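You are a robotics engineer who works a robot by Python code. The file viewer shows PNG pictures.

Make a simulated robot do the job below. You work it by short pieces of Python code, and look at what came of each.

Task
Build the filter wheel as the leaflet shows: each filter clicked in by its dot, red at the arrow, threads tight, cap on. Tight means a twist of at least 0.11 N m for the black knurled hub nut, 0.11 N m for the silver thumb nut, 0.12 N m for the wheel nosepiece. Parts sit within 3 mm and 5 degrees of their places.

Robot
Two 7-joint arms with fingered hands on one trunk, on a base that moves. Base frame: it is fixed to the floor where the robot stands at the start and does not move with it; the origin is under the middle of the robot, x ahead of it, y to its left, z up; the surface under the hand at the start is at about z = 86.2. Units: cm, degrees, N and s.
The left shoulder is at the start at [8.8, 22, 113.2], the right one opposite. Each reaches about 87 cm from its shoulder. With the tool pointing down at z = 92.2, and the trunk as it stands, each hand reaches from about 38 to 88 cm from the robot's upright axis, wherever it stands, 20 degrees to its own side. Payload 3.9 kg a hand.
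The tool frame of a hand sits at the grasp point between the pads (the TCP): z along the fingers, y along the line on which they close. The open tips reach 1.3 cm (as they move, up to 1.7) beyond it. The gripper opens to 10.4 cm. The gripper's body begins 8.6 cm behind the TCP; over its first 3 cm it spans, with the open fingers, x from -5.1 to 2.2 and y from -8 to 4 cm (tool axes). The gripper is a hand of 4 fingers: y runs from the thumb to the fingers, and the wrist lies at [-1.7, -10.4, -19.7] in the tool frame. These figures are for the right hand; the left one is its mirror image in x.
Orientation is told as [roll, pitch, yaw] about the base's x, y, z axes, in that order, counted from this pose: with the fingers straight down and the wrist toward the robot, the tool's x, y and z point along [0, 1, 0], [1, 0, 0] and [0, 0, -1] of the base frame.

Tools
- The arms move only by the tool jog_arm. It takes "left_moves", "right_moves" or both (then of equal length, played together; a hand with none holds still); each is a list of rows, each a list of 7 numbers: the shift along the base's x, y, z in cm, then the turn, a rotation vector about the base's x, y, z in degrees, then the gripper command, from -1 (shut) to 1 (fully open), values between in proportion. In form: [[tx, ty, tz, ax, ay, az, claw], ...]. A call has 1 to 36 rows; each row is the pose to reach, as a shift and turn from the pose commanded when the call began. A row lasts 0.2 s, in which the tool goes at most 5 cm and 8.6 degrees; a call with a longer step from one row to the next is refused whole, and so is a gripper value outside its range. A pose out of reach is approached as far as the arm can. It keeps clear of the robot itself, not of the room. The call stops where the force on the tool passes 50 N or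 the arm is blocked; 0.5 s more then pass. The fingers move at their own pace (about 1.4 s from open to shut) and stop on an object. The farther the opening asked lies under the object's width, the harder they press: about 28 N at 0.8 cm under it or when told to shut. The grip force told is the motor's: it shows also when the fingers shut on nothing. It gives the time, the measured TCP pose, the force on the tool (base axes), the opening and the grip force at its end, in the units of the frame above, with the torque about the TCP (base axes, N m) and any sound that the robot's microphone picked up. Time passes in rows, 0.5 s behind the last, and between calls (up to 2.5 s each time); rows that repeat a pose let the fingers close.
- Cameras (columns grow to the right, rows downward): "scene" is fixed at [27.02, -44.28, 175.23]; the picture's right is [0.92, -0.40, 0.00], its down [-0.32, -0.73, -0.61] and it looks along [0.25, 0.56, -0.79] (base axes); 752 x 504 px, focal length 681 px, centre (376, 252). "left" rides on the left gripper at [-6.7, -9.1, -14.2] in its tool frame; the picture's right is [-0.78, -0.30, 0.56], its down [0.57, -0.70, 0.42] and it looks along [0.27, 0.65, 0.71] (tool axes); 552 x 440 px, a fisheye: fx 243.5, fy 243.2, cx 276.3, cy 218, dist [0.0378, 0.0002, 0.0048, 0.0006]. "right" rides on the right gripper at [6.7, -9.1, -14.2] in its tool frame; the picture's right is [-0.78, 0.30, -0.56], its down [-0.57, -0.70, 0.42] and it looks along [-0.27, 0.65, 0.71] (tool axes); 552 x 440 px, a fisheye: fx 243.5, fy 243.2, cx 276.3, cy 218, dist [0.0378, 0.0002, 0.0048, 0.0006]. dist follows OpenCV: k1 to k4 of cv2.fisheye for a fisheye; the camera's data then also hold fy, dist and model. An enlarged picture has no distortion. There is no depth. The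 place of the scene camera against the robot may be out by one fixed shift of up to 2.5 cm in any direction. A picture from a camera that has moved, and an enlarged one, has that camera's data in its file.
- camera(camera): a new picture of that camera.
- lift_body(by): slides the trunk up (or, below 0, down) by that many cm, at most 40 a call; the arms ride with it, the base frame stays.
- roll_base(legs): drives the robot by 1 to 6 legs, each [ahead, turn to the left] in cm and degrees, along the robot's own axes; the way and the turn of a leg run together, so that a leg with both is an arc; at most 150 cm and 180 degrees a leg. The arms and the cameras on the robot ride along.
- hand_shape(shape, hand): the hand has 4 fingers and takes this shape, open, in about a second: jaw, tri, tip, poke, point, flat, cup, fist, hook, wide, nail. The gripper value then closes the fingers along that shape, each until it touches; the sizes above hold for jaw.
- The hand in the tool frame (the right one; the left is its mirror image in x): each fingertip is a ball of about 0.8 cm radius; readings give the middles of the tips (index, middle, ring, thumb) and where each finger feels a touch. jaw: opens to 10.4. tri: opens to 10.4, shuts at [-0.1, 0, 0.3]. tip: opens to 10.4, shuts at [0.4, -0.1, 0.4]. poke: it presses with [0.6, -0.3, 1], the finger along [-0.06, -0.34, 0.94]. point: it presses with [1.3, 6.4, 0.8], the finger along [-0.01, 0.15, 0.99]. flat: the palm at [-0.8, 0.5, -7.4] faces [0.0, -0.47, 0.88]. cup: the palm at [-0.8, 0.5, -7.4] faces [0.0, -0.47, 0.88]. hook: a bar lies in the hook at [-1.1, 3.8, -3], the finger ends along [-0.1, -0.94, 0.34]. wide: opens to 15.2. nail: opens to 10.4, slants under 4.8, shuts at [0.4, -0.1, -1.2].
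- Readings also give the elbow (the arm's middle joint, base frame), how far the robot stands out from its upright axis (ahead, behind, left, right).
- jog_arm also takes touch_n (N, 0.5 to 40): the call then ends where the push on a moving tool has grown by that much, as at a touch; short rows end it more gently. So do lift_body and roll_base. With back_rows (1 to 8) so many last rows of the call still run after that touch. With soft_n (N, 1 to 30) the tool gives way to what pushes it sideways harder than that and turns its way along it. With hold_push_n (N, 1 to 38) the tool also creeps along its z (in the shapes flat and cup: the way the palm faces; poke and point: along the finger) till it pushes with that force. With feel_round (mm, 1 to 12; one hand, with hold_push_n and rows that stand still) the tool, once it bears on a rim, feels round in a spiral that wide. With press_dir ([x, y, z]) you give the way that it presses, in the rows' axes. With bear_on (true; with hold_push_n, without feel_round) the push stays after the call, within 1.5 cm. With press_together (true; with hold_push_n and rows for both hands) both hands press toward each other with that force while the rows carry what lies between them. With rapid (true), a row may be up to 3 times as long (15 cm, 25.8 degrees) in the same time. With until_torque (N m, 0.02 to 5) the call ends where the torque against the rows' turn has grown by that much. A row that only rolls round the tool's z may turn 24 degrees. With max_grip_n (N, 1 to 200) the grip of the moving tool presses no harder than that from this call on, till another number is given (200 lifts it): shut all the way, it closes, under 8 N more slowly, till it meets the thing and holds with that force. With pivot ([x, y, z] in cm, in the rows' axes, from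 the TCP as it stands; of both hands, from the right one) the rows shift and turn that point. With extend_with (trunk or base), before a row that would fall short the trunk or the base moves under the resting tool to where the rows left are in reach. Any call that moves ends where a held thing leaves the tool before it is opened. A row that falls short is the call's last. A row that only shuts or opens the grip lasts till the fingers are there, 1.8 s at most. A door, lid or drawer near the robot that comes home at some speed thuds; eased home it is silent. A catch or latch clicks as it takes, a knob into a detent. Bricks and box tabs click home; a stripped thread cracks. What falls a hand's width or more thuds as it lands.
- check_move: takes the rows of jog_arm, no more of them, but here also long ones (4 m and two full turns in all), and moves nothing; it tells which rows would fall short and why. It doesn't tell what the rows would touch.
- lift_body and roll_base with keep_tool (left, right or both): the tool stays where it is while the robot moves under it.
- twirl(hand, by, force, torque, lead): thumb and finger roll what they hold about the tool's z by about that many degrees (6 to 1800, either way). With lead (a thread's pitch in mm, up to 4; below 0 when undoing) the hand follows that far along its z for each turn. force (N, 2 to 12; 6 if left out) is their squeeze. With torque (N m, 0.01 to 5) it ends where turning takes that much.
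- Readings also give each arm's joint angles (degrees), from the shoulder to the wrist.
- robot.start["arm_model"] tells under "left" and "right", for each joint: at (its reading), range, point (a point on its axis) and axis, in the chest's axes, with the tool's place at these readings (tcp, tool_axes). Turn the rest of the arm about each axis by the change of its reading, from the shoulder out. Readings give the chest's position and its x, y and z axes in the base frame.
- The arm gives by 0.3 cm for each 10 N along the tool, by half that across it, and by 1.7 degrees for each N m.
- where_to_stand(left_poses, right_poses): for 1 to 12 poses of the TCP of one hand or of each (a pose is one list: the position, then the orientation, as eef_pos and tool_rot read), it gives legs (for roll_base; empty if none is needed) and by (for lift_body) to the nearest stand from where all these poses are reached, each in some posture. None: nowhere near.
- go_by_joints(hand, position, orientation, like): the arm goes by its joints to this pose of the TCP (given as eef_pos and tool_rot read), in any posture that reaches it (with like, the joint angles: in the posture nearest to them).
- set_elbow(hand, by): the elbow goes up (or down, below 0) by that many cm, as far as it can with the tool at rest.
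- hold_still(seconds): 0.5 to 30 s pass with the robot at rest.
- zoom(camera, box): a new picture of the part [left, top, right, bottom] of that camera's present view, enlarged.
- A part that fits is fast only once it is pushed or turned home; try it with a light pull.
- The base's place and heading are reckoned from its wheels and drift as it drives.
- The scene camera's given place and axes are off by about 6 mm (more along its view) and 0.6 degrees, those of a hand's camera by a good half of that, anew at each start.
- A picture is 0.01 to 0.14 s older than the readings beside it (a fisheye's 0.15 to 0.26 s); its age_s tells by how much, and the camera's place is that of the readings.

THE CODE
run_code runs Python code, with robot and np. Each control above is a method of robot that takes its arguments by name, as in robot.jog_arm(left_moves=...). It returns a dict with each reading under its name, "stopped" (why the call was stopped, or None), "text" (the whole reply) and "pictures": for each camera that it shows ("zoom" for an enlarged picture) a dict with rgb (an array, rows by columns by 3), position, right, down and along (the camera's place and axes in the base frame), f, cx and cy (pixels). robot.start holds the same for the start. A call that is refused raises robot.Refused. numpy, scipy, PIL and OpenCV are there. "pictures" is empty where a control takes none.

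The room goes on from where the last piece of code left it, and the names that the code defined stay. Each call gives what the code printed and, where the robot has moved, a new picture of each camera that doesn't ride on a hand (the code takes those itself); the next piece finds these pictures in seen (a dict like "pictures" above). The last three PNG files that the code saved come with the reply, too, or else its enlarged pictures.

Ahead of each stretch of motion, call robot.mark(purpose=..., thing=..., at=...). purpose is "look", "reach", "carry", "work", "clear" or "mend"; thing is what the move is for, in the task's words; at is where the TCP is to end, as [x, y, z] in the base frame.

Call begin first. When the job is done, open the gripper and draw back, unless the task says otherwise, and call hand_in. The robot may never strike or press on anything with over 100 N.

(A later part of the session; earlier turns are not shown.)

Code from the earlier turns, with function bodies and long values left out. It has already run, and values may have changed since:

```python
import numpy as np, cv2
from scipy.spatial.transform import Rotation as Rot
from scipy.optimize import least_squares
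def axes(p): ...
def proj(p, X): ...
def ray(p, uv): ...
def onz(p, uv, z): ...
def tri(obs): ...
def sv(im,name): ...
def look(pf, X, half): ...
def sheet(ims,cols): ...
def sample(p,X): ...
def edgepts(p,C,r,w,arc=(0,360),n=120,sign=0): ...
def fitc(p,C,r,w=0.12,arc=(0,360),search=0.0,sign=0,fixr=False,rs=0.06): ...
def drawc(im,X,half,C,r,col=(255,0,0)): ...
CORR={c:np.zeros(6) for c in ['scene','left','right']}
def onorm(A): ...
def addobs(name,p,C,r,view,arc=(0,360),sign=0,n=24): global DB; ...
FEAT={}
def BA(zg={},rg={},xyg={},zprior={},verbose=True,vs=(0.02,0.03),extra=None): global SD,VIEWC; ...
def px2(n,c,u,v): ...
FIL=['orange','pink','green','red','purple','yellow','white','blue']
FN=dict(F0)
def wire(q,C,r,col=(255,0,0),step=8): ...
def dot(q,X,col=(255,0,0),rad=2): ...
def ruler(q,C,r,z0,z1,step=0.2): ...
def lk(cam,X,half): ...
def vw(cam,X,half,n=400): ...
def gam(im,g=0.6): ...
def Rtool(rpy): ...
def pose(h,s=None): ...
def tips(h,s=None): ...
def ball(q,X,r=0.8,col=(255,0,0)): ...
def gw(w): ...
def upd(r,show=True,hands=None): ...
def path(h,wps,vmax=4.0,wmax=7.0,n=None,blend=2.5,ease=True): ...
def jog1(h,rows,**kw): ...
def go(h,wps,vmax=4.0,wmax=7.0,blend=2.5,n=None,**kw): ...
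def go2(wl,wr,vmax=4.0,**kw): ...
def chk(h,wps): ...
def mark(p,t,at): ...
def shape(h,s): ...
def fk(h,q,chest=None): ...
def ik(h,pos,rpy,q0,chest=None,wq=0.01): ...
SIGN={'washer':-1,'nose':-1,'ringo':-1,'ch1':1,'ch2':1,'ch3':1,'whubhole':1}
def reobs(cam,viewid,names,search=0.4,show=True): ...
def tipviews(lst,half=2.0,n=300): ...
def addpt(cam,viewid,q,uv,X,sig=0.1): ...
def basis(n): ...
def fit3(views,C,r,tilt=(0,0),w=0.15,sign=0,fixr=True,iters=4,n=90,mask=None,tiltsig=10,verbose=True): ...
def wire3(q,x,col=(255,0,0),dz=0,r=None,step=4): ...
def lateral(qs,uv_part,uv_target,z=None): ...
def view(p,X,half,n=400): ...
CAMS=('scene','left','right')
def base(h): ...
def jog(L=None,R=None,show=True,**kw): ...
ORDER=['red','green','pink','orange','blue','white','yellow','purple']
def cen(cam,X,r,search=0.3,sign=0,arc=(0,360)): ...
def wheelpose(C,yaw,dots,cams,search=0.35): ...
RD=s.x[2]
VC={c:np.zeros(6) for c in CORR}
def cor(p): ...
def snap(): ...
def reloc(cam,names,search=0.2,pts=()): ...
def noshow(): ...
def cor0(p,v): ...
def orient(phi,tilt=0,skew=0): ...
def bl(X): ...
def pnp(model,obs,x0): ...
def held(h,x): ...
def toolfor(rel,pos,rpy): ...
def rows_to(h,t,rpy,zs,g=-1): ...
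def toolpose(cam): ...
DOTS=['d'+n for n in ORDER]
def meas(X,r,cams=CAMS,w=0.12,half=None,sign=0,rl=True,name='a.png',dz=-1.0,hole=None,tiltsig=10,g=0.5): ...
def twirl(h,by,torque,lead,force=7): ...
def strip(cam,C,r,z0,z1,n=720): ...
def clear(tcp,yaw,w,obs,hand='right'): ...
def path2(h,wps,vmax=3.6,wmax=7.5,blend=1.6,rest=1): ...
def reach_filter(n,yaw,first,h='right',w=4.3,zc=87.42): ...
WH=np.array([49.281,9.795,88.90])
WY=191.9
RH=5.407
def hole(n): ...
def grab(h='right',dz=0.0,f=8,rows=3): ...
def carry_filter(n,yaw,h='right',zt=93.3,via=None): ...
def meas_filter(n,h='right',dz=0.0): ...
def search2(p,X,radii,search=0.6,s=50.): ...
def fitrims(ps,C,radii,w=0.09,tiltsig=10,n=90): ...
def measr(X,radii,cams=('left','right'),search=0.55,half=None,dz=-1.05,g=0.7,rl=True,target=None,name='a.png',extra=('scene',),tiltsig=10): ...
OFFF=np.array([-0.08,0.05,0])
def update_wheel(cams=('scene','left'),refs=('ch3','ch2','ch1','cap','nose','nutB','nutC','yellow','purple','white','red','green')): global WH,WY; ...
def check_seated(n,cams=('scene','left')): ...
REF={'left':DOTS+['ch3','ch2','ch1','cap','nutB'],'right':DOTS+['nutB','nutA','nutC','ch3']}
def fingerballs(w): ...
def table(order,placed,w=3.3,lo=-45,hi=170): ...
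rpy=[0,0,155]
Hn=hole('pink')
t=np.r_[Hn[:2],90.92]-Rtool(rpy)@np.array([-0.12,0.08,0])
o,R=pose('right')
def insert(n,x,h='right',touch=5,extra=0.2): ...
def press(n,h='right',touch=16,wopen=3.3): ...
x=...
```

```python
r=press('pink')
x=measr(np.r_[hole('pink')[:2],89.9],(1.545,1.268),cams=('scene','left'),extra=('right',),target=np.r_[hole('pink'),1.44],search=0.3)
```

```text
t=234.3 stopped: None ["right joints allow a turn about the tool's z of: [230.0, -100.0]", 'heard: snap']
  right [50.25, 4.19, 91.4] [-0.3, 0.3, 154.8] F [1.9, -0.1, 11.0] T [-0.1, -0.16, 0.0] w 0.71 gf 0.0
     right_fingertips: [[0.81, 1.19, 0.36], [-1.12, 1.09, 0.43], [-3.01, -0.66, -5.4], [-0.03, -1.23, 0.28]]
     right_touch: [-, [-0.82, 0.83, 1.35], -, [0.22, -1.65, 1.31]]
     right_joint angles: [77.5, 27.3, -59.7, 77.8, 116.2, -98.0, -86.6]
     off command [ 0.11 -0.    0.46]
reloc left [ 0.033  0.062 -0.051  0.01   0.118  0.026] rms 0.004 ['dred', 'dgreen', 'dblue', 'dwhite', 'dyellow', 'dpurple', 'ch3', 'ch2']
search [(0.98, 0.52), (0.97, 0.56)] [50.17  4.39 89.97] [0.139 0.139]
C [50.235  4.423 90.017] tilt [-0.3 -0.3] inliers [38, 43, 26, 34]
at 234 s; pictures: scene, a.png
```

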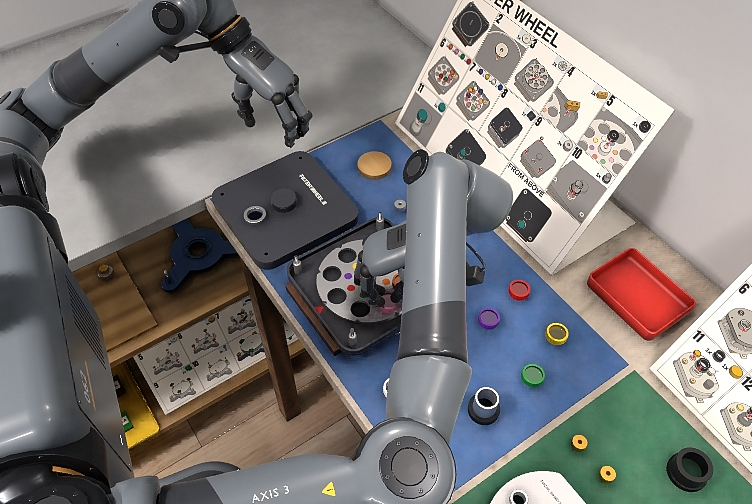

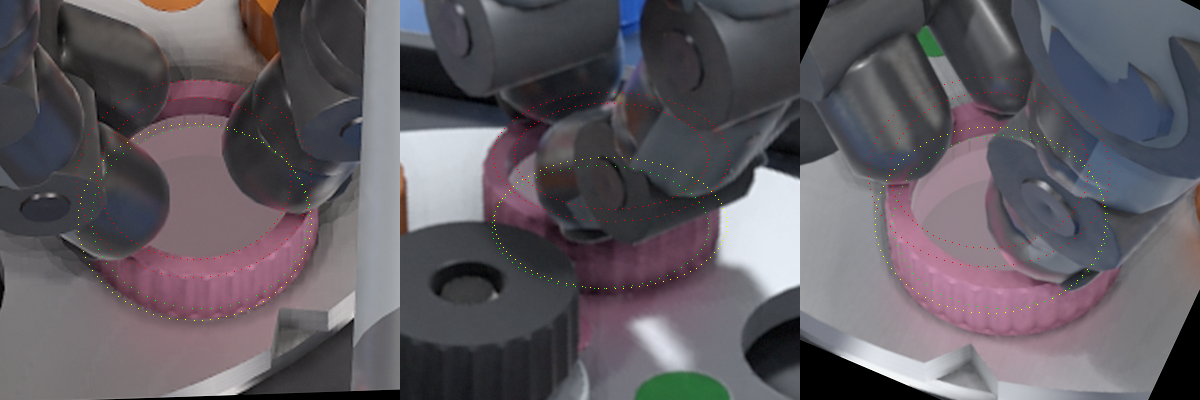

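```python
DONE=['orange','pink']; OFFF=np.array([-0.1,0.03,0]); WOFF=np.array([-0.08,-0.08,0])
def reach_filter(n,yaw,first,h='right',w=4.2,zc=87.55):
    F=FEAT[n]; rpy=[0,0,yaw]; t=np.r_[F[:2],zc]-Rtool(rpy)@OFFF+WOFF
    mark('reach',n+' filter',t)
    jog1(h,path2(h,first+[(t+[0,0,4.5],rpy,gw(w)),(t,rpy,gw(w))],rest=0))
    return t
def at_filter(n,prev):
    update_wheel(); x=check_seated(prev); FEAT[prev]=np.r_[x[:3],1.545]; print(' seat',hole(prev).round(2))
    ims=[]
    for c in CAMS[1:]:
        q=vw(c,FEAT[n][:3]-[0,0,.5],3.8,400); q['rgb']=gam(q['rgb'],0.7)
        wire(q,FEAT[n][:3],1.54,(0,255,0)); ims.append(q['rgb'])
    ims+=[gam(vw('left',WH,8,400)['rgb'],0.7)]
    sv(sheet(ims,3),'a.png')
o,R=pose('right')
t=reach_filter('green',98,[(o+[0,0,1.6],None,gw(1.2)),(o+[2.5,-3,2.4],None,gw(2.5))])
at_filter('green','pink')
```

```text
t=237.2 stopped: None ["right joints allow a turn about the tool's z of: [230.0, -30.0]"]
  right [64.47, -13.4, 87.48] [-0.1, 0.2, 97.8] F [0.3, -0.4, 0.2] T [0.02, 0.01, 0.0] w 4.13 gf 0.0
     right_fingertips: [[0.93, 2.76, 0.42], [-1.01, 2.92, 0.4], [-3.01, -0.66, -5.4], [0.05, -3.02, 0.33]]
     right_touch: [-, [-1.04, 2.75, 1.26], -, -]
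     right_joint angles: [68.7, 45.2, -56.4, 67.1, 111.7, -78.5, -67.7]
     off command [ 0.04 -0.   -0.07]
reloc left [ 0.157  0.131 -0.053 -0.119  0.284  0.036] rms 0.002 ['ch3', 'ch2']
wheel [ 49.29    9.81   88.874   0.118   0.094 191.214] rms 0.004 [('red', 's'), ('red', 'l'), ('green', 's'), ('green', 'l'), ('pink', 's'), ('orange', 's'), ('orange', 'l'), ('blue', 's'), ('blue', 'l'), ('white', 's'), ('white', 'l'), ('yellow', 's'), ('yellow', 'l'), ('purple', 's'), ('purple', 'l')]
pink C [50.338  4.502 89.872] tilt [0.4 0.5] inliers [88, 90, 62, 31]
 seat [50.34  4.51 88.9 ]
at 237 s; pictures: scene, a.png
```

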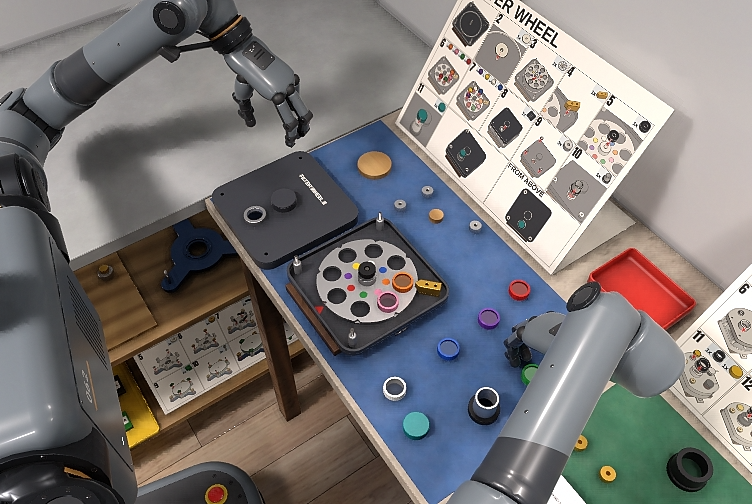

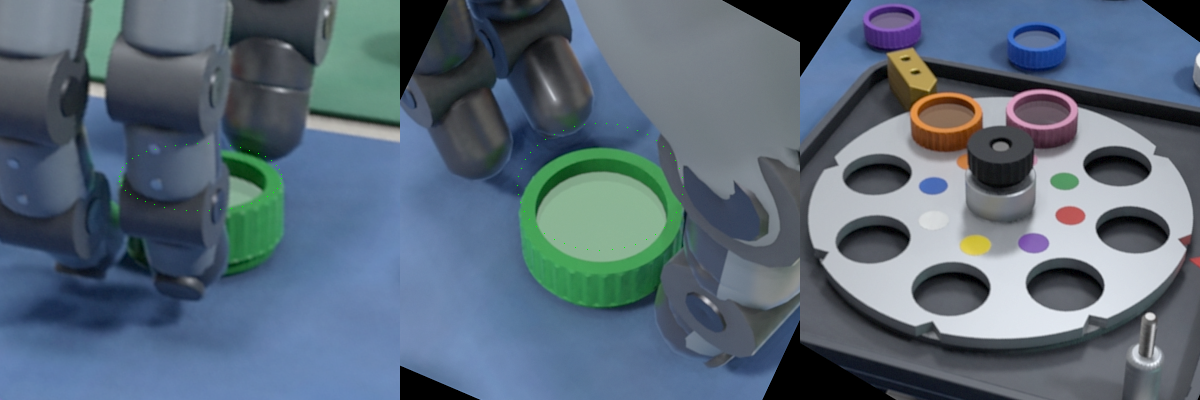

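```python
def update_wheel():
    global WH,WY
    snap(); P=[];A=[]
    for k,n in enumerate(ORDER):
        a=np.radians(WY+45*k)
        for R_,r in ((RD,0.6),)+(((RH,1.44),) if n not in DONE else ()):
            m=cen('scene',np.r_[WH[:2]+R_*np.array([np.cos(a),np.sin(a)]),88.9],r,0.15)
            if m and m[4]<0.006 and abs(m[3]-r)<0.02: P.append(m[2][:2]); A.append((R_,45*k))
    P=np.array(P);A=np.array(A)
    if len(P)>=4:
        s=least_squares(lambda x:(x[:2]+A[:,:1]*np.c_[np.cos(np.radians(x[2]+A[:,1])),np.sin(np.radians(x[2]+A[:,1]))]-P).ravel(),np.r_[WH[:2],WY],loss='cauchy',f_scale=0.01)
        WH=np.r_[s.x[:2],88.9]; WY=s.x[2]; print('wheel',s.x.round(3),len(P),np.abs(s.fun).max().round(3))
    else: print('wheel hidden')
    for k,n in enumerate(ORDER):
        a=np.radians(WY+45*k); FEAT['d'+n]=np.r_[WH+RD*np.array([np.cos(a),np.sin(a),0]),0.594]; FEAT['h'+n]=np.r_[hole(n),1.44]
        if n in DONE: FEAT[n]=np.r_[hole(n)[:2],89.89,1.545]
    holes=['h'+n for n in ORDER if n not in DONE]
    REF['left']=DOTS+holes+['ch3','ch2','ch1','cap']+[n for n in FIL if n not in DONE][1:]
    REF['right']=DOTS+holes+['nutB','nutA','nutC','ch3']+DONE
def at_filter(n,prev):
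    update_wheel(); reloc('left',REF['left'],search=0.35); x=check_seated(prev); print(' seat',hole(prev).round(2))
    ims=[]
    for c in CAMS[1:]:
        q=vw(c,FEAT[n][:3]-[0,0,.5],3.8,400); q['rgb']=gam(q['rgb'],0.7)
        wire(q,FEAT[n][:3],1.54,(0,255,0)); ims.append(q['rgb'])
    ims+=[gam(vw('left',WH,8,400)['rgb'],0.7)]
    sv(sheet(ims,3),'a.png')
def carry_filter(n,yaw,h='right',zt=93.6,via=None):
    o,R=pose(h); rpy=[0,0,yaw]; Hn=hole(n); t=np.r_[Hn[:2],88.9+0.3+1.41+0.17]-Rtool(rpy)@OFFF+WOFF
    mark('carry',n+' filter',t-[0,0,0.5])
    dxy=t[:2]-o[:2]; L=np.linalg.norm(dxy); e=dxy/L
    wps=[(o+[0,0,2.5],),(np.r_[o[:2]+e*min(2.5,L/3),zt],)]+(via or [])+[(np.r_[t[:2]-e*0.8,zt],rpy),(t+[0,0,1.0],rpy),(t,rpy)]
    jog1(h,path2(h,wps,vmax=3.4,blend=1.2,rest=1))
def meas_held(n,X=None,h='right',search=0.5):
    o,R=pose(h); X=o+R@OFFF-WOFF-[0,0,0.22] if X is None else X
    snap()
    for c in ('left','right'): reloc(c,REF[c],search=0.35)
    radii=(1.545,1.268); ps=[lk(c,X,2.9) for c in CAMS]; res=[search2(p,X,radii,search) for p in ps]
    print('scores',[(round(r[1],2),round(r[2],2)) for r in res])
    good=[i for i in range(3) if res[i][1]>1.45 and res[i][1]>res[i][2]+0.6]
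    if len(good)<2: good=list(np.argsort([r[2]-r[1] for r in res])[:2])
    C,e=tri([(ps[i],proj(ps[i],res[i][0])) for i in good]); print([CAMS[i] for i in good],C.round(2),np.round(e,3))
    x=fitrims([ps[i] for i in good],C,radii); ims=[]
    for p in ps:
        q=view(p,X-[0,0,0.6],2.65,400); q['rgb']=gam(q['rgb'],0.7)
        for r in radii: wire3(q,x,r=r)
        wire3(q,x,dz=-1.0,col=(255,255,0)); wire(q,hole(n),1.44,(0,255,0),5); ims.append(q['rgb'])
    sv(sheet(ims,3),'a.png'); print('seat',hole(n).round(3),'in tool',(R.T@(x[:3]-o)).round(2)); return x
update_wheel()
grab(dz=0.12)
carry_filter('green',112)
x=meas_held('green')
```

```text
wheel [ 49.285   9.793 191.128] 14 0.005
t=238.3 stopped: None ["right joints allow a turn about the tool's z of: [230.0, -30.0]"]
  right [64.63, -13.35, 87.61] [-0.2, 0.2, 97.9] F [0.0, 0.4, -1.0] T [-0.05, -0.01, -0.01] w 2.57 gf 8.7
     right_mean force: [-0.15, 0.05, -0.12]
     right_fingertips: [[0.86, 2.04, 0.33], [-1.06, 1.85, 0.41], [-3.01, -0.66, -5.4], [-0.07, -2.32, 0.27]]
     right_touch: [-, [-0.75, 1.35, 0.38], -, [-0.11, -1.6, 0.29]]
     right_joint angles: [68.8, 45.2, -56.4, 67.2, 111.6, -78.6, -67.7]
     off command [ 0.2   0.05 -0.06]
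t=241.1 stopped: None ["right joints allow a turn about the tool's z of: [180.0, -150.0]"]
  right [45.9, 5.17, 90.8] [0.3, -0.2, 112.1] F [-0.7, 0.7, -0.1] T [0.01, 0.02, 0.0] w 2.53 gf 8.3
     right_fingertips: [[0.86, 2.04, 0.33], [-1.06, 1.85, 0.41], [-3.05, -0.5, -6.41], [-0.06, -2.15, 0.29]]
     right_touch: [[0.62, 1.44, 0.43], [-0.79, 1.4, 0.38], -, [-0.15, -1.47, 0.29]]
     right_joint angles: [70.6, 45.2, -62.4, 108.8, 106.7, -66.1, -40.4]
     off command [-0.01  0.06 -0.04]
reloc left [ 0.207  0.154 -0.117 -0.056  0.137  0.075] rms 0.004 ['dred', 'dgreen', 'dblue', 'dwhite', 'dyellow', 'dpurple', 'hred', 'hblue', 'hwhite', 'hyellow', 'hpurple', 'ch3', 'ch2']
reloc right nothing
scores [(1.44, 0.51), (0.57, 0.3), (1.92, 0.66)]
['right', 'scene'] [46.08  5.92 89.8 ] [0.059 0.059]
C [46.067  5.837 89.954] tilt [ 2.6 -0.7] inliers [26, 34, 26, 35]
seat [46.272  5.304 88.9  ] in tool [-0.41  0.55  0.85]
at 241 s; pictures: scene, a.png
```

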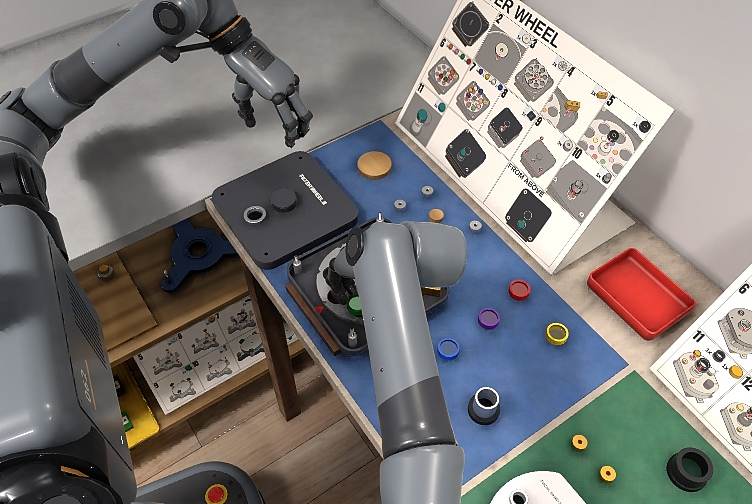

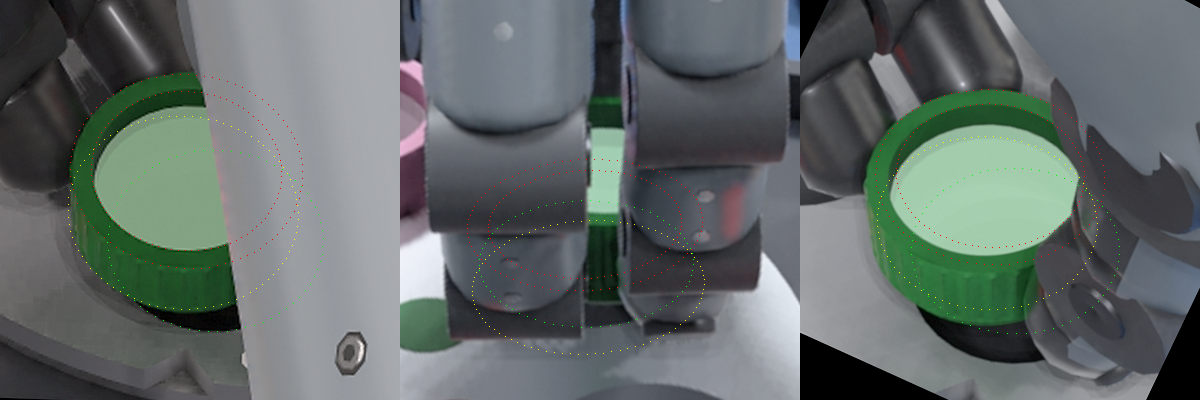

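```python
o,R=pose('right'); X=o+R@OFFF-WOFF-[0,0,0.22]
psc=lk('scene',X,2.9); ple=lk('left',X,2.9)
C,s1_,s2_=search2(psc,X,(1.545,1.268),0.6); xs=fitrims([psc],C,(1.545,1.268),tiltsig=0.3); uv=proj(psc,xs[:3])
q=view(ple,X-[0,0,0.6],2.65,400); hdir=X[:2]-ple['position'][:2]; hdir/=np.linalg.norm(hdir)
for z in (90.4,90.5,90.6,90.7,90.8):
    C=onz(psc,uv,z); print(z,C.round(3),[proj(q,C+np.r_[k*hdir,dz]).round(1).tolist() for k,dz in((1.545,0),(-1.268,0),(-1.56,-1.0))])
print('col',[ (v,q['rgb'][v,205].tolist()) for v in list(range(93,103))+list(range(208,216))])
sv(sheet([gam(cv2.resize(q['rgb'],(800,800)),0.6),FN['right']['rgb']],2),'a.png')
```

```text
C [45.969  5.506 90.507] tilt [-0.1 -0. ] inliers [39, 35]
90.4 [45.994  5.571 90.4  ] [[197.4, 119.8], [197.2, 242.0], [197.3, 318.1]]
90.5 [45.971  5.511 90.5  ] [[200.7, 111.7], [200.7, 233.5], [200.7, 309.7]]
90.6 [45.948  5.45  90.6  ] [[204.0, 103.6], [204.3, 225.0], [204.2, 301.3]]
90.7 [45.924  5.389 90.7  ] [[207.4, 95.5], [207.8, 216.4], [207.7, 292.9]]
90.8 [45.901  5.328 90.8  ] [[210.7, 87.3], [211.3, 207.9], [211.2, 284.4]]
col [(93, [15, 17, 19]), (94, [13, 17, 18]), (95, [12, 19, 17]), (96, [12, 26, 18]), (97, [11, 33, 18]), (98, [11, 41, 17]), (99, [11, 47, 18]), (100, [12, 51, 20]), (101, [13, 52, 21]), (102, [13, 49, 20]), (208, [141, 200, 164]), (209, [142, 201, 165]), (210, [144, 201, 165]), (211, [133, 190, 153]), (212, [109, 165, 127]), (213, [81, 137, 97]), (214, [47, 105, 61]), (215, [27, 86, 39])]
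at 241 s; pictures: a.png
```

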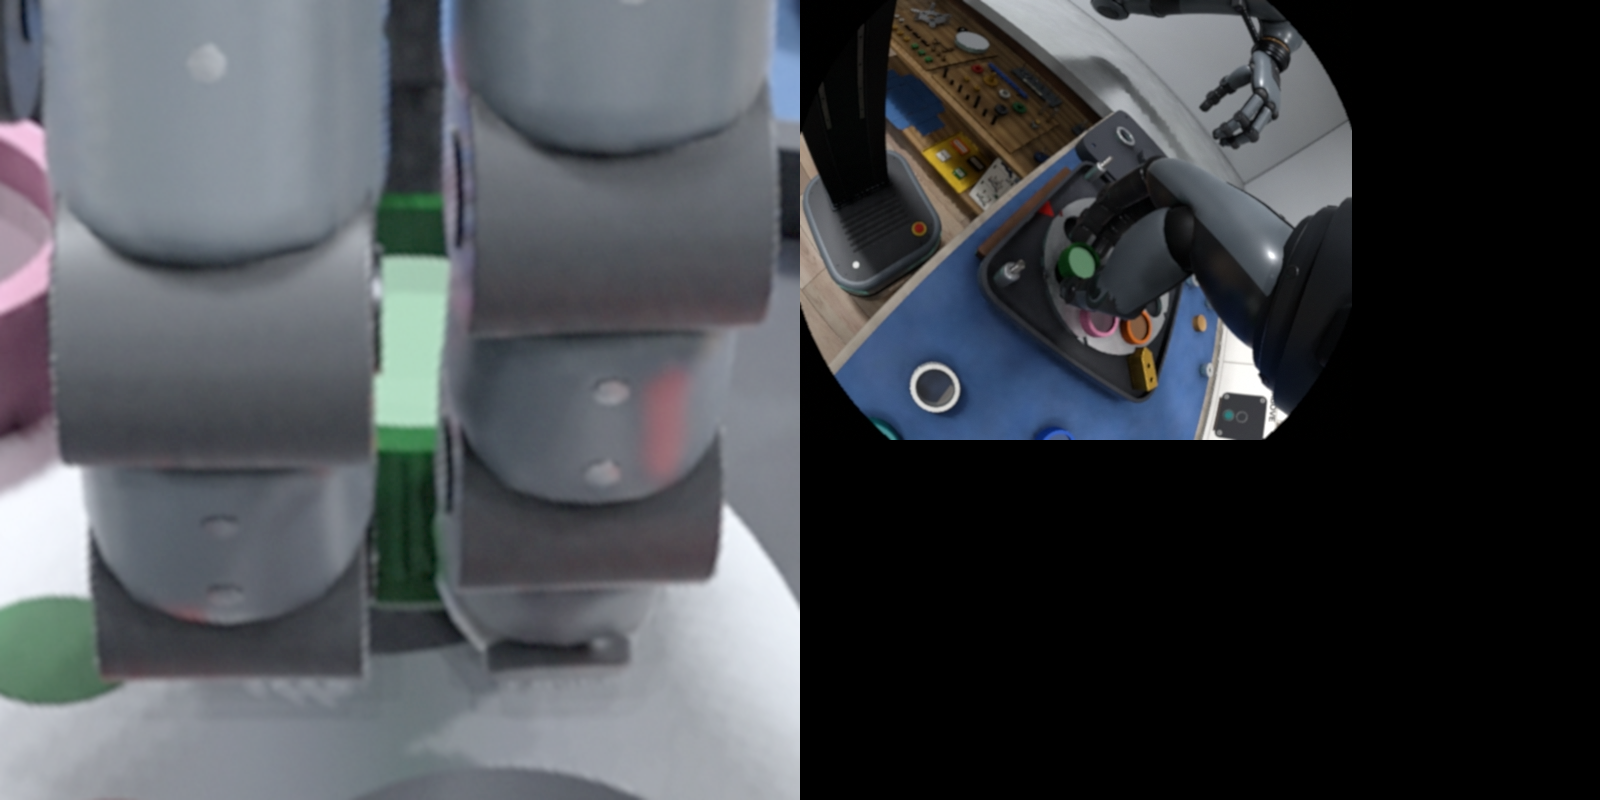

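```python
def reloc(cam,names,search=0.2,pts=()):
    VC[cam]=np.zeros(6); FN[cam]=cor(FN[cam]); obs=[]
    for n in names:
        f=FEAT[n]
        if n in FIL:
            p=lk(cam,f[:3],2.3)
            if p is None: continue
            C,a,b=search2(p,f[:3],(1.545,1.268),0.55)
            if a>1.5 and a>b+0.7:
                C,rr,e=fitc(p,C,1.268,w=0.06,fixr=True); obs.append((n,f[:3],axes(p)@ray(p,proj(p,C))))
            continue
        m=cen(cam,f[:3],f[3],search,SIGN.get(n,0))
        if m and m[4]<0.009 and abs(m[3]-f[3])<0.03: obs.append((n,f[:3],axes(m[0])@ray(m[0],m[1])))
    for q,uv,X in pts: obs.append(('pt',np.array(X),axes(FN[cam])@ray(q,np.array(uv,float))))
    A=FN[cam]['_A0']; o=FN[cam]['_o0']; VP=VPRIOR[cam]
    def f(v):
        k=CORR[cam]+v; A2=Rot.from_rotvec(np.radians(k[3:])).as_matrix().T@A; pos=o+k[:3]@A
        return np.r_[np.concatenate([np.cross(X-pos,d@A2) for n,X,d in obs])/0.012,(v-VP)[:3]/0.15,(v-VP)[3:]/0.1]
    if not obs: print('reloc',cam,'nothing'); return 0
    s=least_squares(f,np.zeros(6),loss='soft_l1'); s=least_squares(f,s.x,loss='cauchy',f_scale=2); VC[cam]=s.x; FN[cam]=cor(FN[cam])
    e=np.linalg.norm(s.fun[:-6].reshape(-1,3),axis=1)*0.012
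    print('reloc',cam,s.x.round(2),'n',int((e<0.03).sum()),'med',np.median(e).round(3),'out',[o_[0] for o_,k in zip(obs,e) if k>=0.03], [o_[0] for o_ in obs] if len(obs)<5 else '')
    return int((e<0.03).sum())
VPRIOR={'left':np.array([0.05,0.15,-0.03,-0.02,0.05,0.05]),'right':np.array([0.08,-0.03,0.05,0.02,0.05,0])}
reloc('right',REF['right']+['white','blue'],search=0.5)
pr_=lk('right',X,2.9); x=fitrims([psc,pr_],[45.922,5.383,90.71],(1.545,1.268)); noshow()
```

```text
reloc right [ 0.16 -0.17 -0.15 -0.    0.62  0.07] n 3 med 0.007 out [] ['orange', 'pink', 'white']
C [45.978  5.54  90.447] tilt [ 0.4 -0.3] inliers [36, 37, 26, 44]
at 241 s; pictures: none.png
```

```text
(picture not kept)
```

```python
x=np.array([45.925,5.39,90.70,0,0,1.545])
def insert(n,x,h='right',touch=5,extra=0.2):
    Hn=hole(n); d=Hn[:2]-(x[:2]-1.4*x[3:5]); gap=x[2]-1.41-Hn[2]; print('shift',d.round(2),'gap',round(gap,2))
    o,R=pose(h); mark('carry',n+' filter',o+[d[0],d[1],-gap-0.2])
    zs=[0,-gap*0.3,-gap*0.7]+list(-gap-np.arange(0.03,0.37+extra,0.13))
    return jog1(h,[[d[0],d[1],z,0,0,0,-1] for z in zs],touch_n=touch)
r=insert('green',x)
snap(); reloc('left',REF['left'],search=0.35)
X=np.r_[hole('green')[:2],90.17]; psc=lk('scene',X,2.9); ple=lk('left',X,2.9)
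C,s1_,s2_=search2(psc,X,(1.545,1.268),0.5); xs=fitrims([psc],C,(1.545,1.268),tiltsig=0.3); print(hole('green'))
ims=[]
for p in (psc,ple,lk('right',X,2.9)):
    q=view(p,X-[0,0,0.6],2.65,400); q['rgb']=gam(q['rgb'],0.6); wire(q,X,1.545,step=4); wire(q,X,1.268,step=4); ims.append(q['rgb'])
sv(sheet(ims,3),'a.png')
```

```text
shift [ 0.35 -0.09] gap 0.39
t=243.2 stopped: stopped in row 8 (right hand): the force on the tool changed by as much as was asked; the commanded pose now lies on the row's line, as far along as the tool got ["right joints allow a turn about the tool's z of: [180.0, -150.0]", "stopped in row 8 (right hand): the force on the tool changed by as much as was asked; the commanded pose now lies on the row's line, as far along as the tool got"]
  right [46.3, 5.15, 90.41] [0.3, -0.2, 112.1] F [-0.5, 0.4, 1.1] T [0.0, -0.03, 0.03] w 2.53 gf 8.0
     right_fingertips: [[0.86, 2.04, 0.33], [-1.06, 1.85, 0.41], [-3.05, -0.5, -6.41], [-0.06, -2.15, 0.29]]
     right_touch: [[0.7, 1.53, 0.42], [-0.85, 1.47, 0.38], -, [-0.15, -1.64, 0.41]]
     right_joint angles: [70.3, 44.8, -62.5, 108.0, 106.4, -66.3, -41.0]
reloc left [ 0.28  0.2  -0.09 -0.03  0.06  0.06] n 13 med 0.009 out ['red', 'yellow'] 
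C [46.325  5.436 90.169] tilt [-0.1  0. ] inliers [36, 39]
[46.27171441  5.30369124 88.9       ]
at 243 s; pictures: scene, a.png
```

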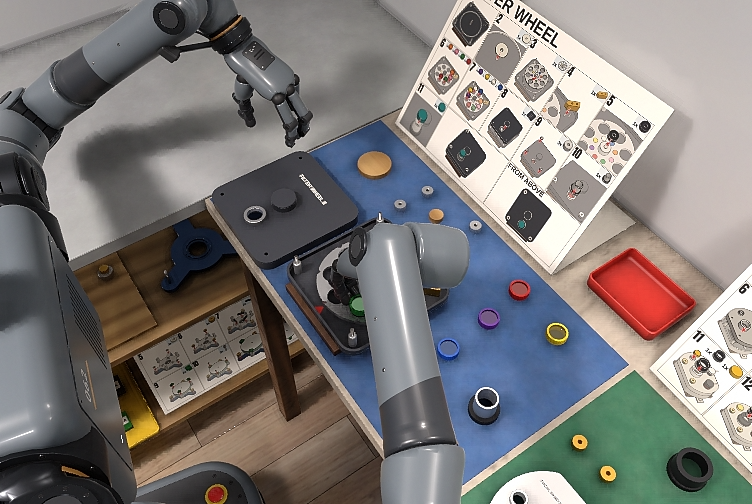

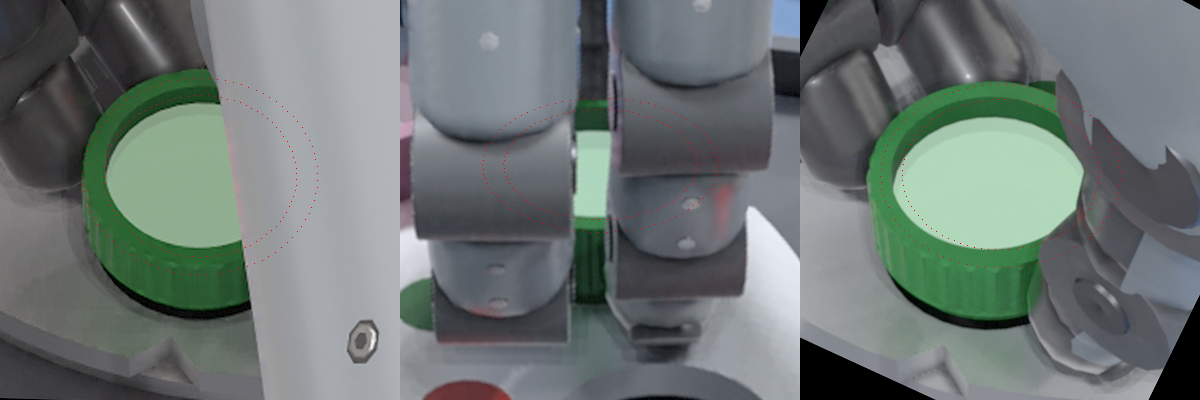

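```python
r=jog1('right',[[-0.04,-0.12,z,0,0,0,-1] for z in (0.0,-0.08,-0.18,-0.28,-0.38)],touch_n=6)
def peek(n,z=90.17):
    snap(); reloc('left',REF['left'],search=0.35)
    X=np.r_[hole(n)[:2],z]; psc=lk('scene',X,2.9); ple=lk('left',X,2.9)
    C,s1_,s2_=search2(psc,X,(1.545,1.268),0.5); xs=fitrims([psc],C,(1.545,1.268),tiltsig=0.3); print(hole(n))
    ims=[]
    for p in (psc,ple,lk('right',X,2.9)):
        q=view(p,X-[0,0,0.6],2.65,400); q['rgb']=gam(q['rgb'],0.6); wire(q,X,1.545,step=4); wire(q,X,1.268,step=4); ims.append(q['rgb'])
    sv(sheet(ims,3),'a.png')
peek('green')
```

```text
t=244.8 stopped: stopped in row 5 (right hand): the force on the tool changed by as much as was asked; the commanded pose now lies on the row's line, as far along as the tool got ["right joints allow a turn about the tool's z of: [180.0, -150.0]", "stopped in row 5 (right hand): the force on the tool changed by as much as was asked; the commanded pose now lies on the row's line, as far along as the tool got"]
  right [46.22, 5.04, 90.41] [0.3, -0.2, 112.1] F [0.2, 0.0, 0.5] T [-0.02, -0.01, 0.0] w 2.53 gf 8.2
     right_fingertips: [[0.86, 2.04, 0.33], [-1.06, 1.85, 0.41], [-3.05, -0.5, -6.41], [-0.06, -2.15, 0.29]]
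     right_touch: [[0.69, 1.54, 0.38], [-0.74, 1.38, 0.46], -, [-0.08, -1.55, 0.4]]
     right_joint angles: [70.1, 45.1, -62.3, 108.3, 106.4, -66.3, -41.0]
reloc left [ 0.27  0.2  -0.09 -0.02  0.08  0.05] n 13 med 0.006 out ['yellow'] 
C [46.273  5.32  90.113] tilt [-0.1  0. ] inliers [35, 43]
[46.27171441  5.30369124 88.9       ]
at 245 s; pictures: scene, a.png
```

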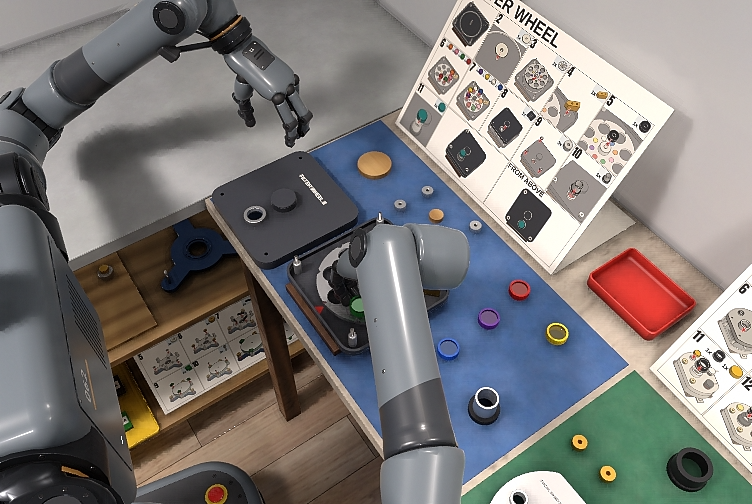

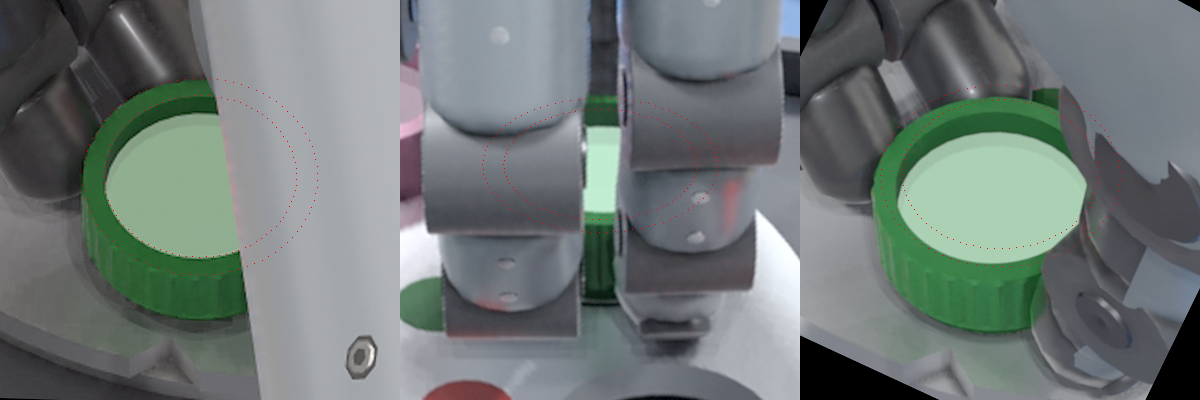

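```python
r=press('green')
peek('green',89.89)
```

```text
t=249.6 stopped: None ["right joints allow a turn about the tool's z of: [180.0, -150.0]", 'heard: snap']
  right [46.21, 5.12, 91.32] [0.2, -0.1, 112.1] F [-0.7, -0.5, 9.6] T [-0.01, 0.03, -0.05] w 0.78 gf 0.1
     right_fingertips: [[0.76, 1.2, 0.4], [-1.07, 1.07, 0.45], [-3.0, -0.7, -5.47], [-0.09, -1.35, 0.27]]
     right_touch: [[0.96, 1.09, 1.2], -, -, [-0.2, -1.48, 1.2]]
     right_joint angles: [70.5, 45.0, -61.5, 108.3, 106.8, -67.0, -40.5]
     off command [ 0.03 -0.01  0.41]
reloc left [ 0.23  0.11 -0.02 -0.06 -0.03  0.06] n 17 med 0.003 out [] 
C [46.313  5.411 89.716] tilt [0.1 0. ] inliers [37, 28]
[46.27171441  5.30369124 88.9       ]
at 250 s; pictures: scene, a.png
```

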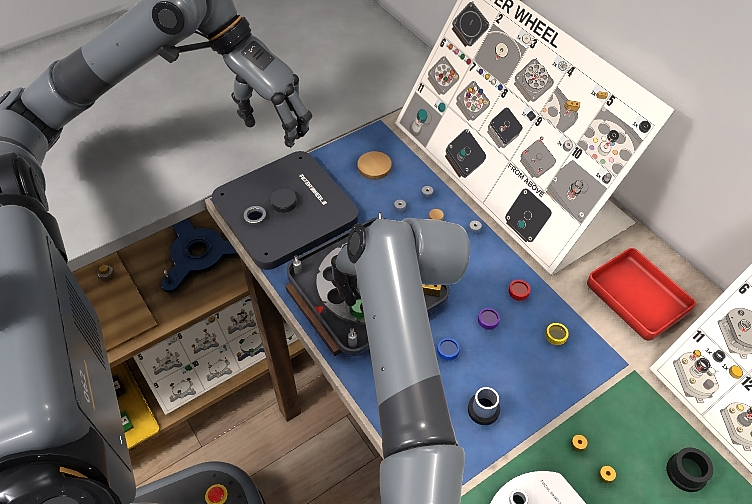

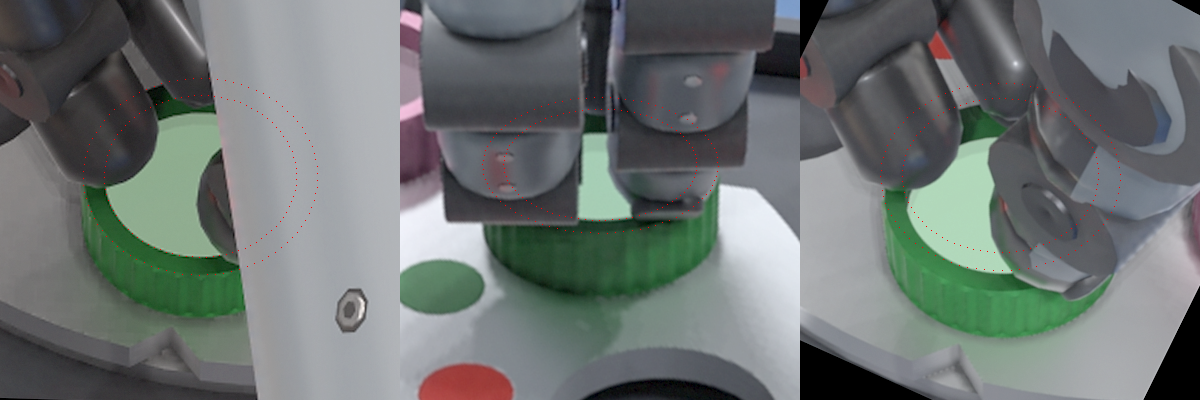

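```python
DONE=['orange','pink','green']
o,R=pose('right')
t=reach_filter('red',60,[(o+[0,0,1.6],None,gw(1.2)),(o+[3.5,-1,2.4],None,gw(2.5))])
at_filter('red','green')
```

```text
t=252.4 stopped: None ["right joints allow a turn about the tool's z of: [120.0, -30.0]"]
  right [70.13, -0.15, 87.51] [-0.1, 0.3, 60.0] F [0.2, 0.4, -0.1] T [-0.01, 0.02, -0.04] w 4.2 gf 0.1
     right_fingertips: [[0.87, 2.86, 0.28], [-1.09, 2.77, 0.34], [-3.0, -0.7, -5.47], [-0.03, -3.01, 0.17]]
     right_touch: [[1.37, 2.93, 1.3], -, -, -]
     right_joint angles: [75.2, 33.9, -67.4, 68.3, 90.5, -52.7, -15.4]
     off command [ 0.02 -0.04 -0.04]
wheel [ 49.285   9.793 191.139] 13 0.006
reloc left [0.17 0.05 0.03 0.03 0.01 0.01] n 16 med 0.003 out [] 
green C [46.277  5.306 89.885] tilt [0.7 0.2] inliers [75, 87, 68, 29]
 seat [46.27  5.3  88.9 ]
at 252 s; pictures: scene, a.png
```

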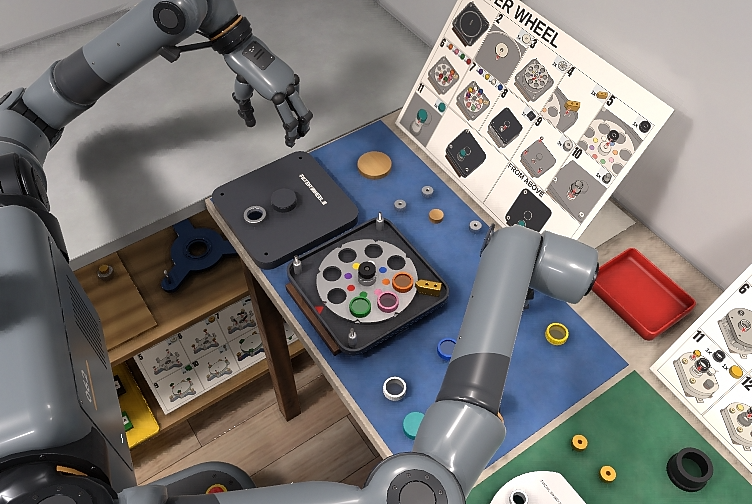

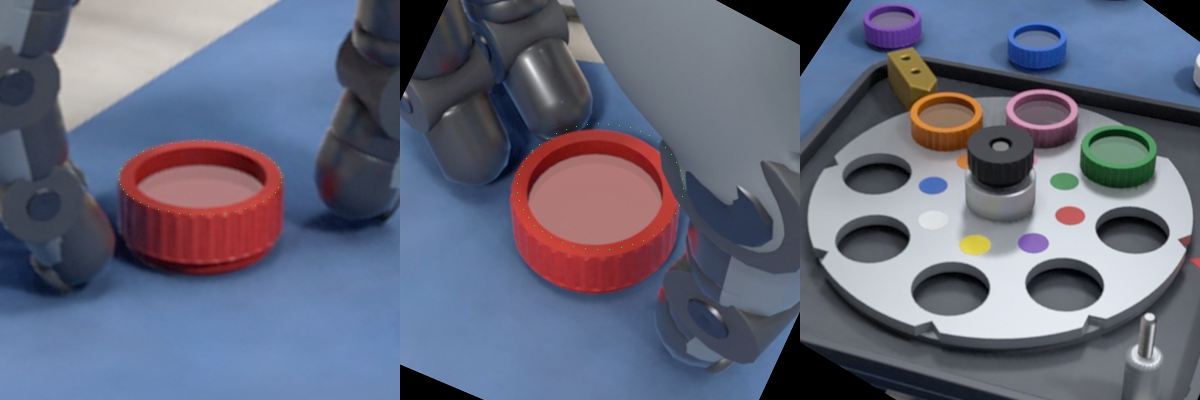

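```python
WOFF=np.array([0,-0.08,0])
REF['right']+=['white','blue']
def meas_held(n,X=None,h='right',search=0.55,use=None,fresh=True):
    o,R=pose(h); X=o+R@OFFF-WOFF-[0,0,0.18] if X is None else X
    if fresh:
        snap(); NR={'scene':9}
        for c in ('left','right'): NR[c]=reloc(c,REF[c],search=0.4)
    else: NR={c:9 for c in CAMS}
    radii=(1.545,1.268); ps=[lk(c,X,2.9) for c in CAMS]; res=[search2(p,X,radii,search) for p in ps]
    print('scores',[(round(r[1],2),round(r[2],2)) for r in res])
    good=[i for i in range(3) if res[i][1]>1.35 and res[i][1]>res[i][2]+0.6 and NR[CAMS[i]]>=3]
    if use: good=[CAMS.index(c) for c in use]
    if len(good)<2: good=list(np.argsort([r[2]-r[1] for r in res])[:2]); print('WEAK')
    C,e=tri([(ps[i],proj(ps[i],res[i][0])) for i in good]); print([CAMS[i] for i in good],C.round(2),np.round(e,3))
    x=fitrims([ps[i] for i in good],C,radii); ims=[]
    for p in ps:
        q=view(p,X-[0,0,0.6],2.65,400); q['rgb']=gam(q['rgb'],0.7)
        for r in radii: wire3(q,x,r=r)
        wire3(q,x,dz=-1.0,col=(255,255,0)); wire(q,hole(n),1.44,(0,255,0),5); ims.append(q['rgb'])
    sv(sheet(ims,3),'a.png'); print('seat',hole(n).round(3),'in tool',(R.T@(x[:3]-o)).round(2)); return x
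grab(dz=0.12)
carry_filter('red',68,zt=94.1)
x=meas_held('red')
```

```text
t=253.4 stopped: None ["right joints allow a turn about the tool's z of: [120.0, -30.0]"]
  right [70.18, -0.19, 87.53] [-0.1, 0.3, 60.0] F [-0.2, 0.5, 0.3] T [0.01, -0.03, 0.02] w 2.6 gf 2.1
     right_mean force: [0.26, -0.34, 0.38]
     right_fingertips: [[0.9, 2.01, 0.4], [-1.11, 1.91, 0.38], [-3.0, -0.7, -5.47], [-0.01, -2.39, 0.25]]
     right_touch: [[0.61, 1.32, 0.44], [-0.77, 1.31, 0.39], -, [-0.1, -1.63, 0.32]]
     right_joint angles: [75.2, 34.0, -67.3, 68.5, 90.6, -52.8, -15.4]
     off command [ 0.07 -0.08 -0.14]
t=256.5 stopped: None ["right joints allow a turn about the tool's z of: [130.0, -200.0]"]
  right [43.79, 8.71, 90.81] [0.0, -0.3, 68.1] F [-0.1, 0.3, 0.5] T [0.01, -0.02, -0.02] w 2.52 gf 8.3
     right_fingertips: [[0.81, 1.94, 0.42], [-1.08, 1.84, 0.38], [-2.97, -0.55, -6.42], [0.0, -2.23, 0.15]]
     right_touch: [[0.59, 1.37, 0.42], [-0.82, 1.32, 0.45], -, [-0.11, -1.63, 0.28]]
     right_joint angles: [72.5, 49.1, -73.9, 127.4, 63.4, -53.5, 30.7]
     off command [-0.02 -0.05 -0.11]
reloc left [0.17 0.07 0.03 0.03 0.   0.02] n 12 med 0.002 out [] 
reloc right [ 0.1  -0.05  0.08  0.14 -0.01  0.03] n 4 med 0.007 out [] ['ch3', 'orange', 'pink', 'blue']
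scores [(0.47, 0.22), (1.66, 0.71), (1.94, 0.78)]
['left', 'right'] [43.95  8.76 90.68] [0.017 0.017]
C [43.936  8.736 90.694] tilt [0.3 0.1] inliers [29, 51, 36, 63]
seat [43.979  8.748 88.9  ] in tool [-0.13  0.08  0.12]
at 257 s; pictures: scene, a.png
```

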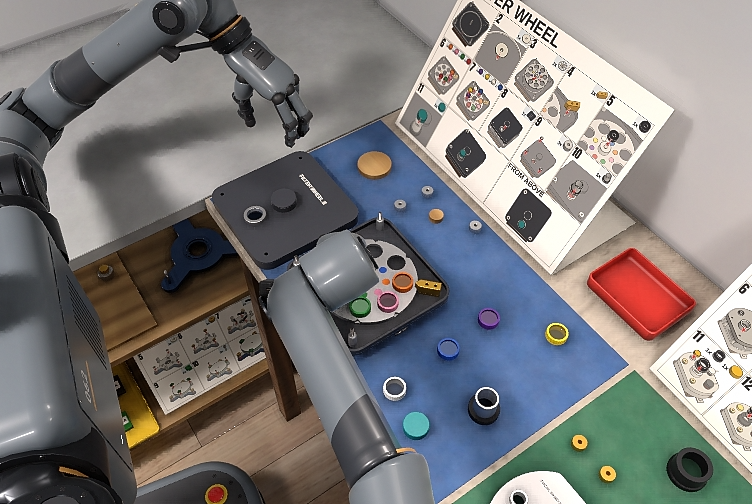

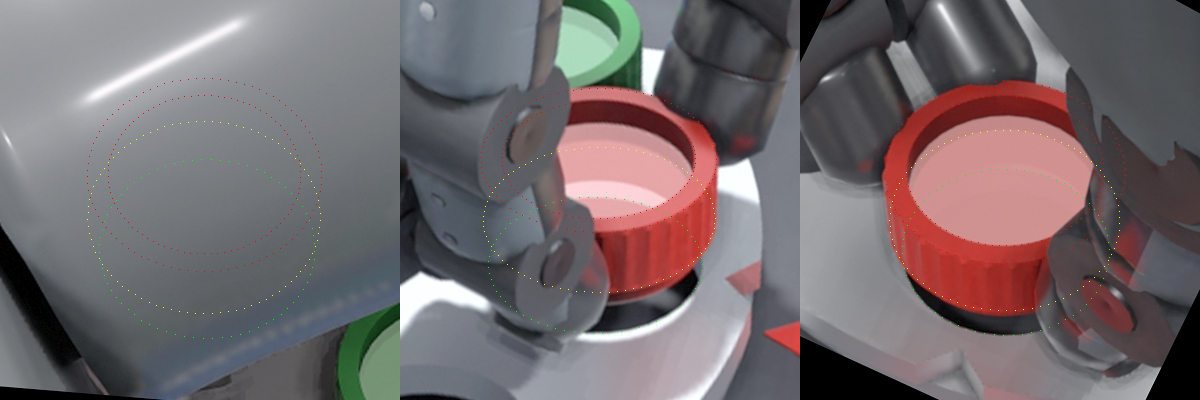

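```python
r=insert('red',x)
x=meas_held('red',np.r_[hole('red')[:2],90.18],search=0.35)
```

```text
shift [0.05 0.01] gap 0.38
t=258.6 stopped: stopped in row 8 (right hand): the force on the tool changed by as much as was asked; the commanded pose now lies on the row's line, as far along as the tool got ["right joints allow a turn about the tool's z of: [130.0, -200.0]", "stopped in row 8 (right hand): the force on the tool changed by as much as was asked; the commanded pose now lies on the row's line, as far along as the tool got"]
  right [43.78, 8.7, 90.29] [0.0, -0.3, 68.1] F [-0.8, 0.2, 1.0] T [-0.03, 0.02, 0.01] w 2.51 gf 8.3
     right_fingertips: [[0.81, 1.94, 0.42], [-1.08, 1.84, 0.38], [-3.04, -0.42, -6.47], [-0.09, -2.21, 0.22]]
     right_touch: [[0.59, 1.32, 0.42], [-0.86, 1.24, 0.45], -, [-0.08, -1.58, 0.24]]
     right_joint angles: [72.1, 48.7, -74.2, 127.0, 62.7, -53.3, 30.7]
reloc left [ 0.19  0.14  0.05  0.06  0.03 -0.06] n 8 med 0.016 out ['hyellow', 'hpurple', 'ch3', 'ch2'] 
reloc right [ 0.03 -0.09  0.15  0.    0.01 -0.04] n 4 med 0.008 out [] ['ch3', 'orange', 'pink', 'blue']
scores [(0.36, 0.21), (1.7, 0.83), (1.97, 0.92)]
['left', 'right'] [43.97  8.83 90.21] [0.007 0.007]
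C [44.003  8.83  90.191] tilt [-0.6  1.1] inliers [37, 39, 39, 63]
seat [43.979  8.748 88.9  ] in tool [-0.16  0.2   0.1 ]
at 259 s; pictures: scene, a.png
```

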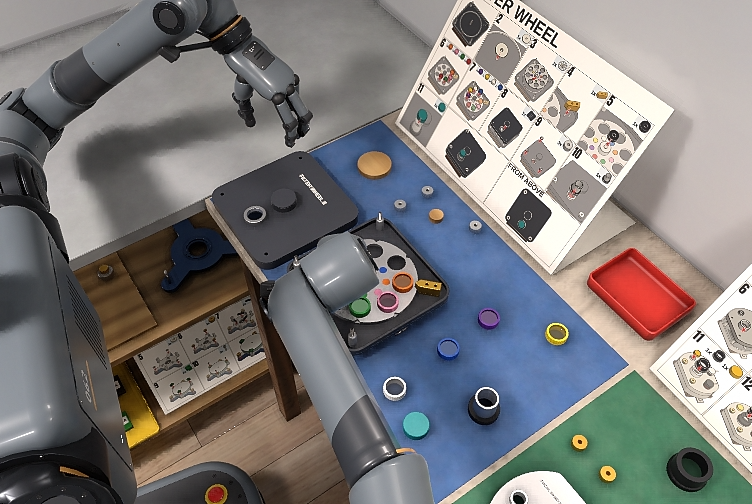

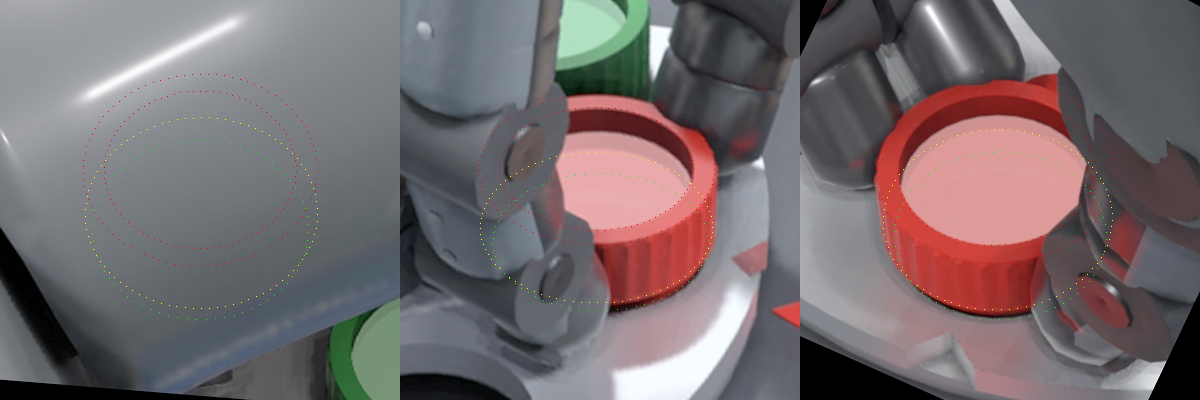

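```python
r=press('red')
if 'snap' in r['text']:
    DONE=['orange','pink','green','red']
    o,R=pose('right')
    t=reach_filter('purple',30,[(o+[0,0,1.7],None,gw(1.2)),(o+[3,-1.5,2.9],None,gw(2)),([54,2.5,94],[0,0,50],gw(3.5))])
    at_filter('purple','red')
```

```text
t=263.2 stopped: None ["right joints allow a turn about the tool's z of: [130.0, -200.0]", 'heard: snap']
  right [43.85, 8.94, 91.29] [0.1, -0.5, 68.1] F [0.8, 1.4, 9.4] T [-0.02, 0.05, -0.03] w 0.5 gf 0.1
     right_fingertips: [[0.82, 0.95, 0.39], [-1.09, 1.13, 0.44], [-3.04, -0.67, -5.52], [-0.06, -0.72, 0.18]]
     right_touch: [[0.82, 1.05, 1.16], -, -, [0.43, -1.05, 1.25]]
     right_joint angles: [72.7, 48.8, -73.2, 127.1, 63.8, -53.8, 30.5]
     off command [0.03 0.15 0.5 ]
t=265.8 stopped: None ["right joints allow a turn about the tool's z of: [140.0, -100.0]"]
  right [63.58, -2.61, 87.56] [-0.1, 0.1, 29.9] F [-0.7, 0.1, 1.0] T [-0.01, 0.01, 0.01] w 4.11 gf 0.0
     right_fingertips: [[0.9, 2.82, 0.36], [-1.15, 2.81, 0.38], [-3.04, -0.67, -5.52], [-0.06, -3.1, 0.28]]
     right_joint angles: [70.0, 49.6, -74.3, 101.5, 55.6, -53.8, 45.9]
     off command [0.15 0.06 0.01]
wheel [ 49.28    9.78  190.872] 12 0.006
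reloc left [ 0.12  0.09  0.    0.04  0.02 -0.01] n 15 med 0.002 out [] 
red C [43.979  8.764 89.884] tilt [0.6 0.2] inliers [83, 87, 52, 34]
 seat [43.97  8.76 88.9 ]
at 266 s; pictures: scene, a.png
```

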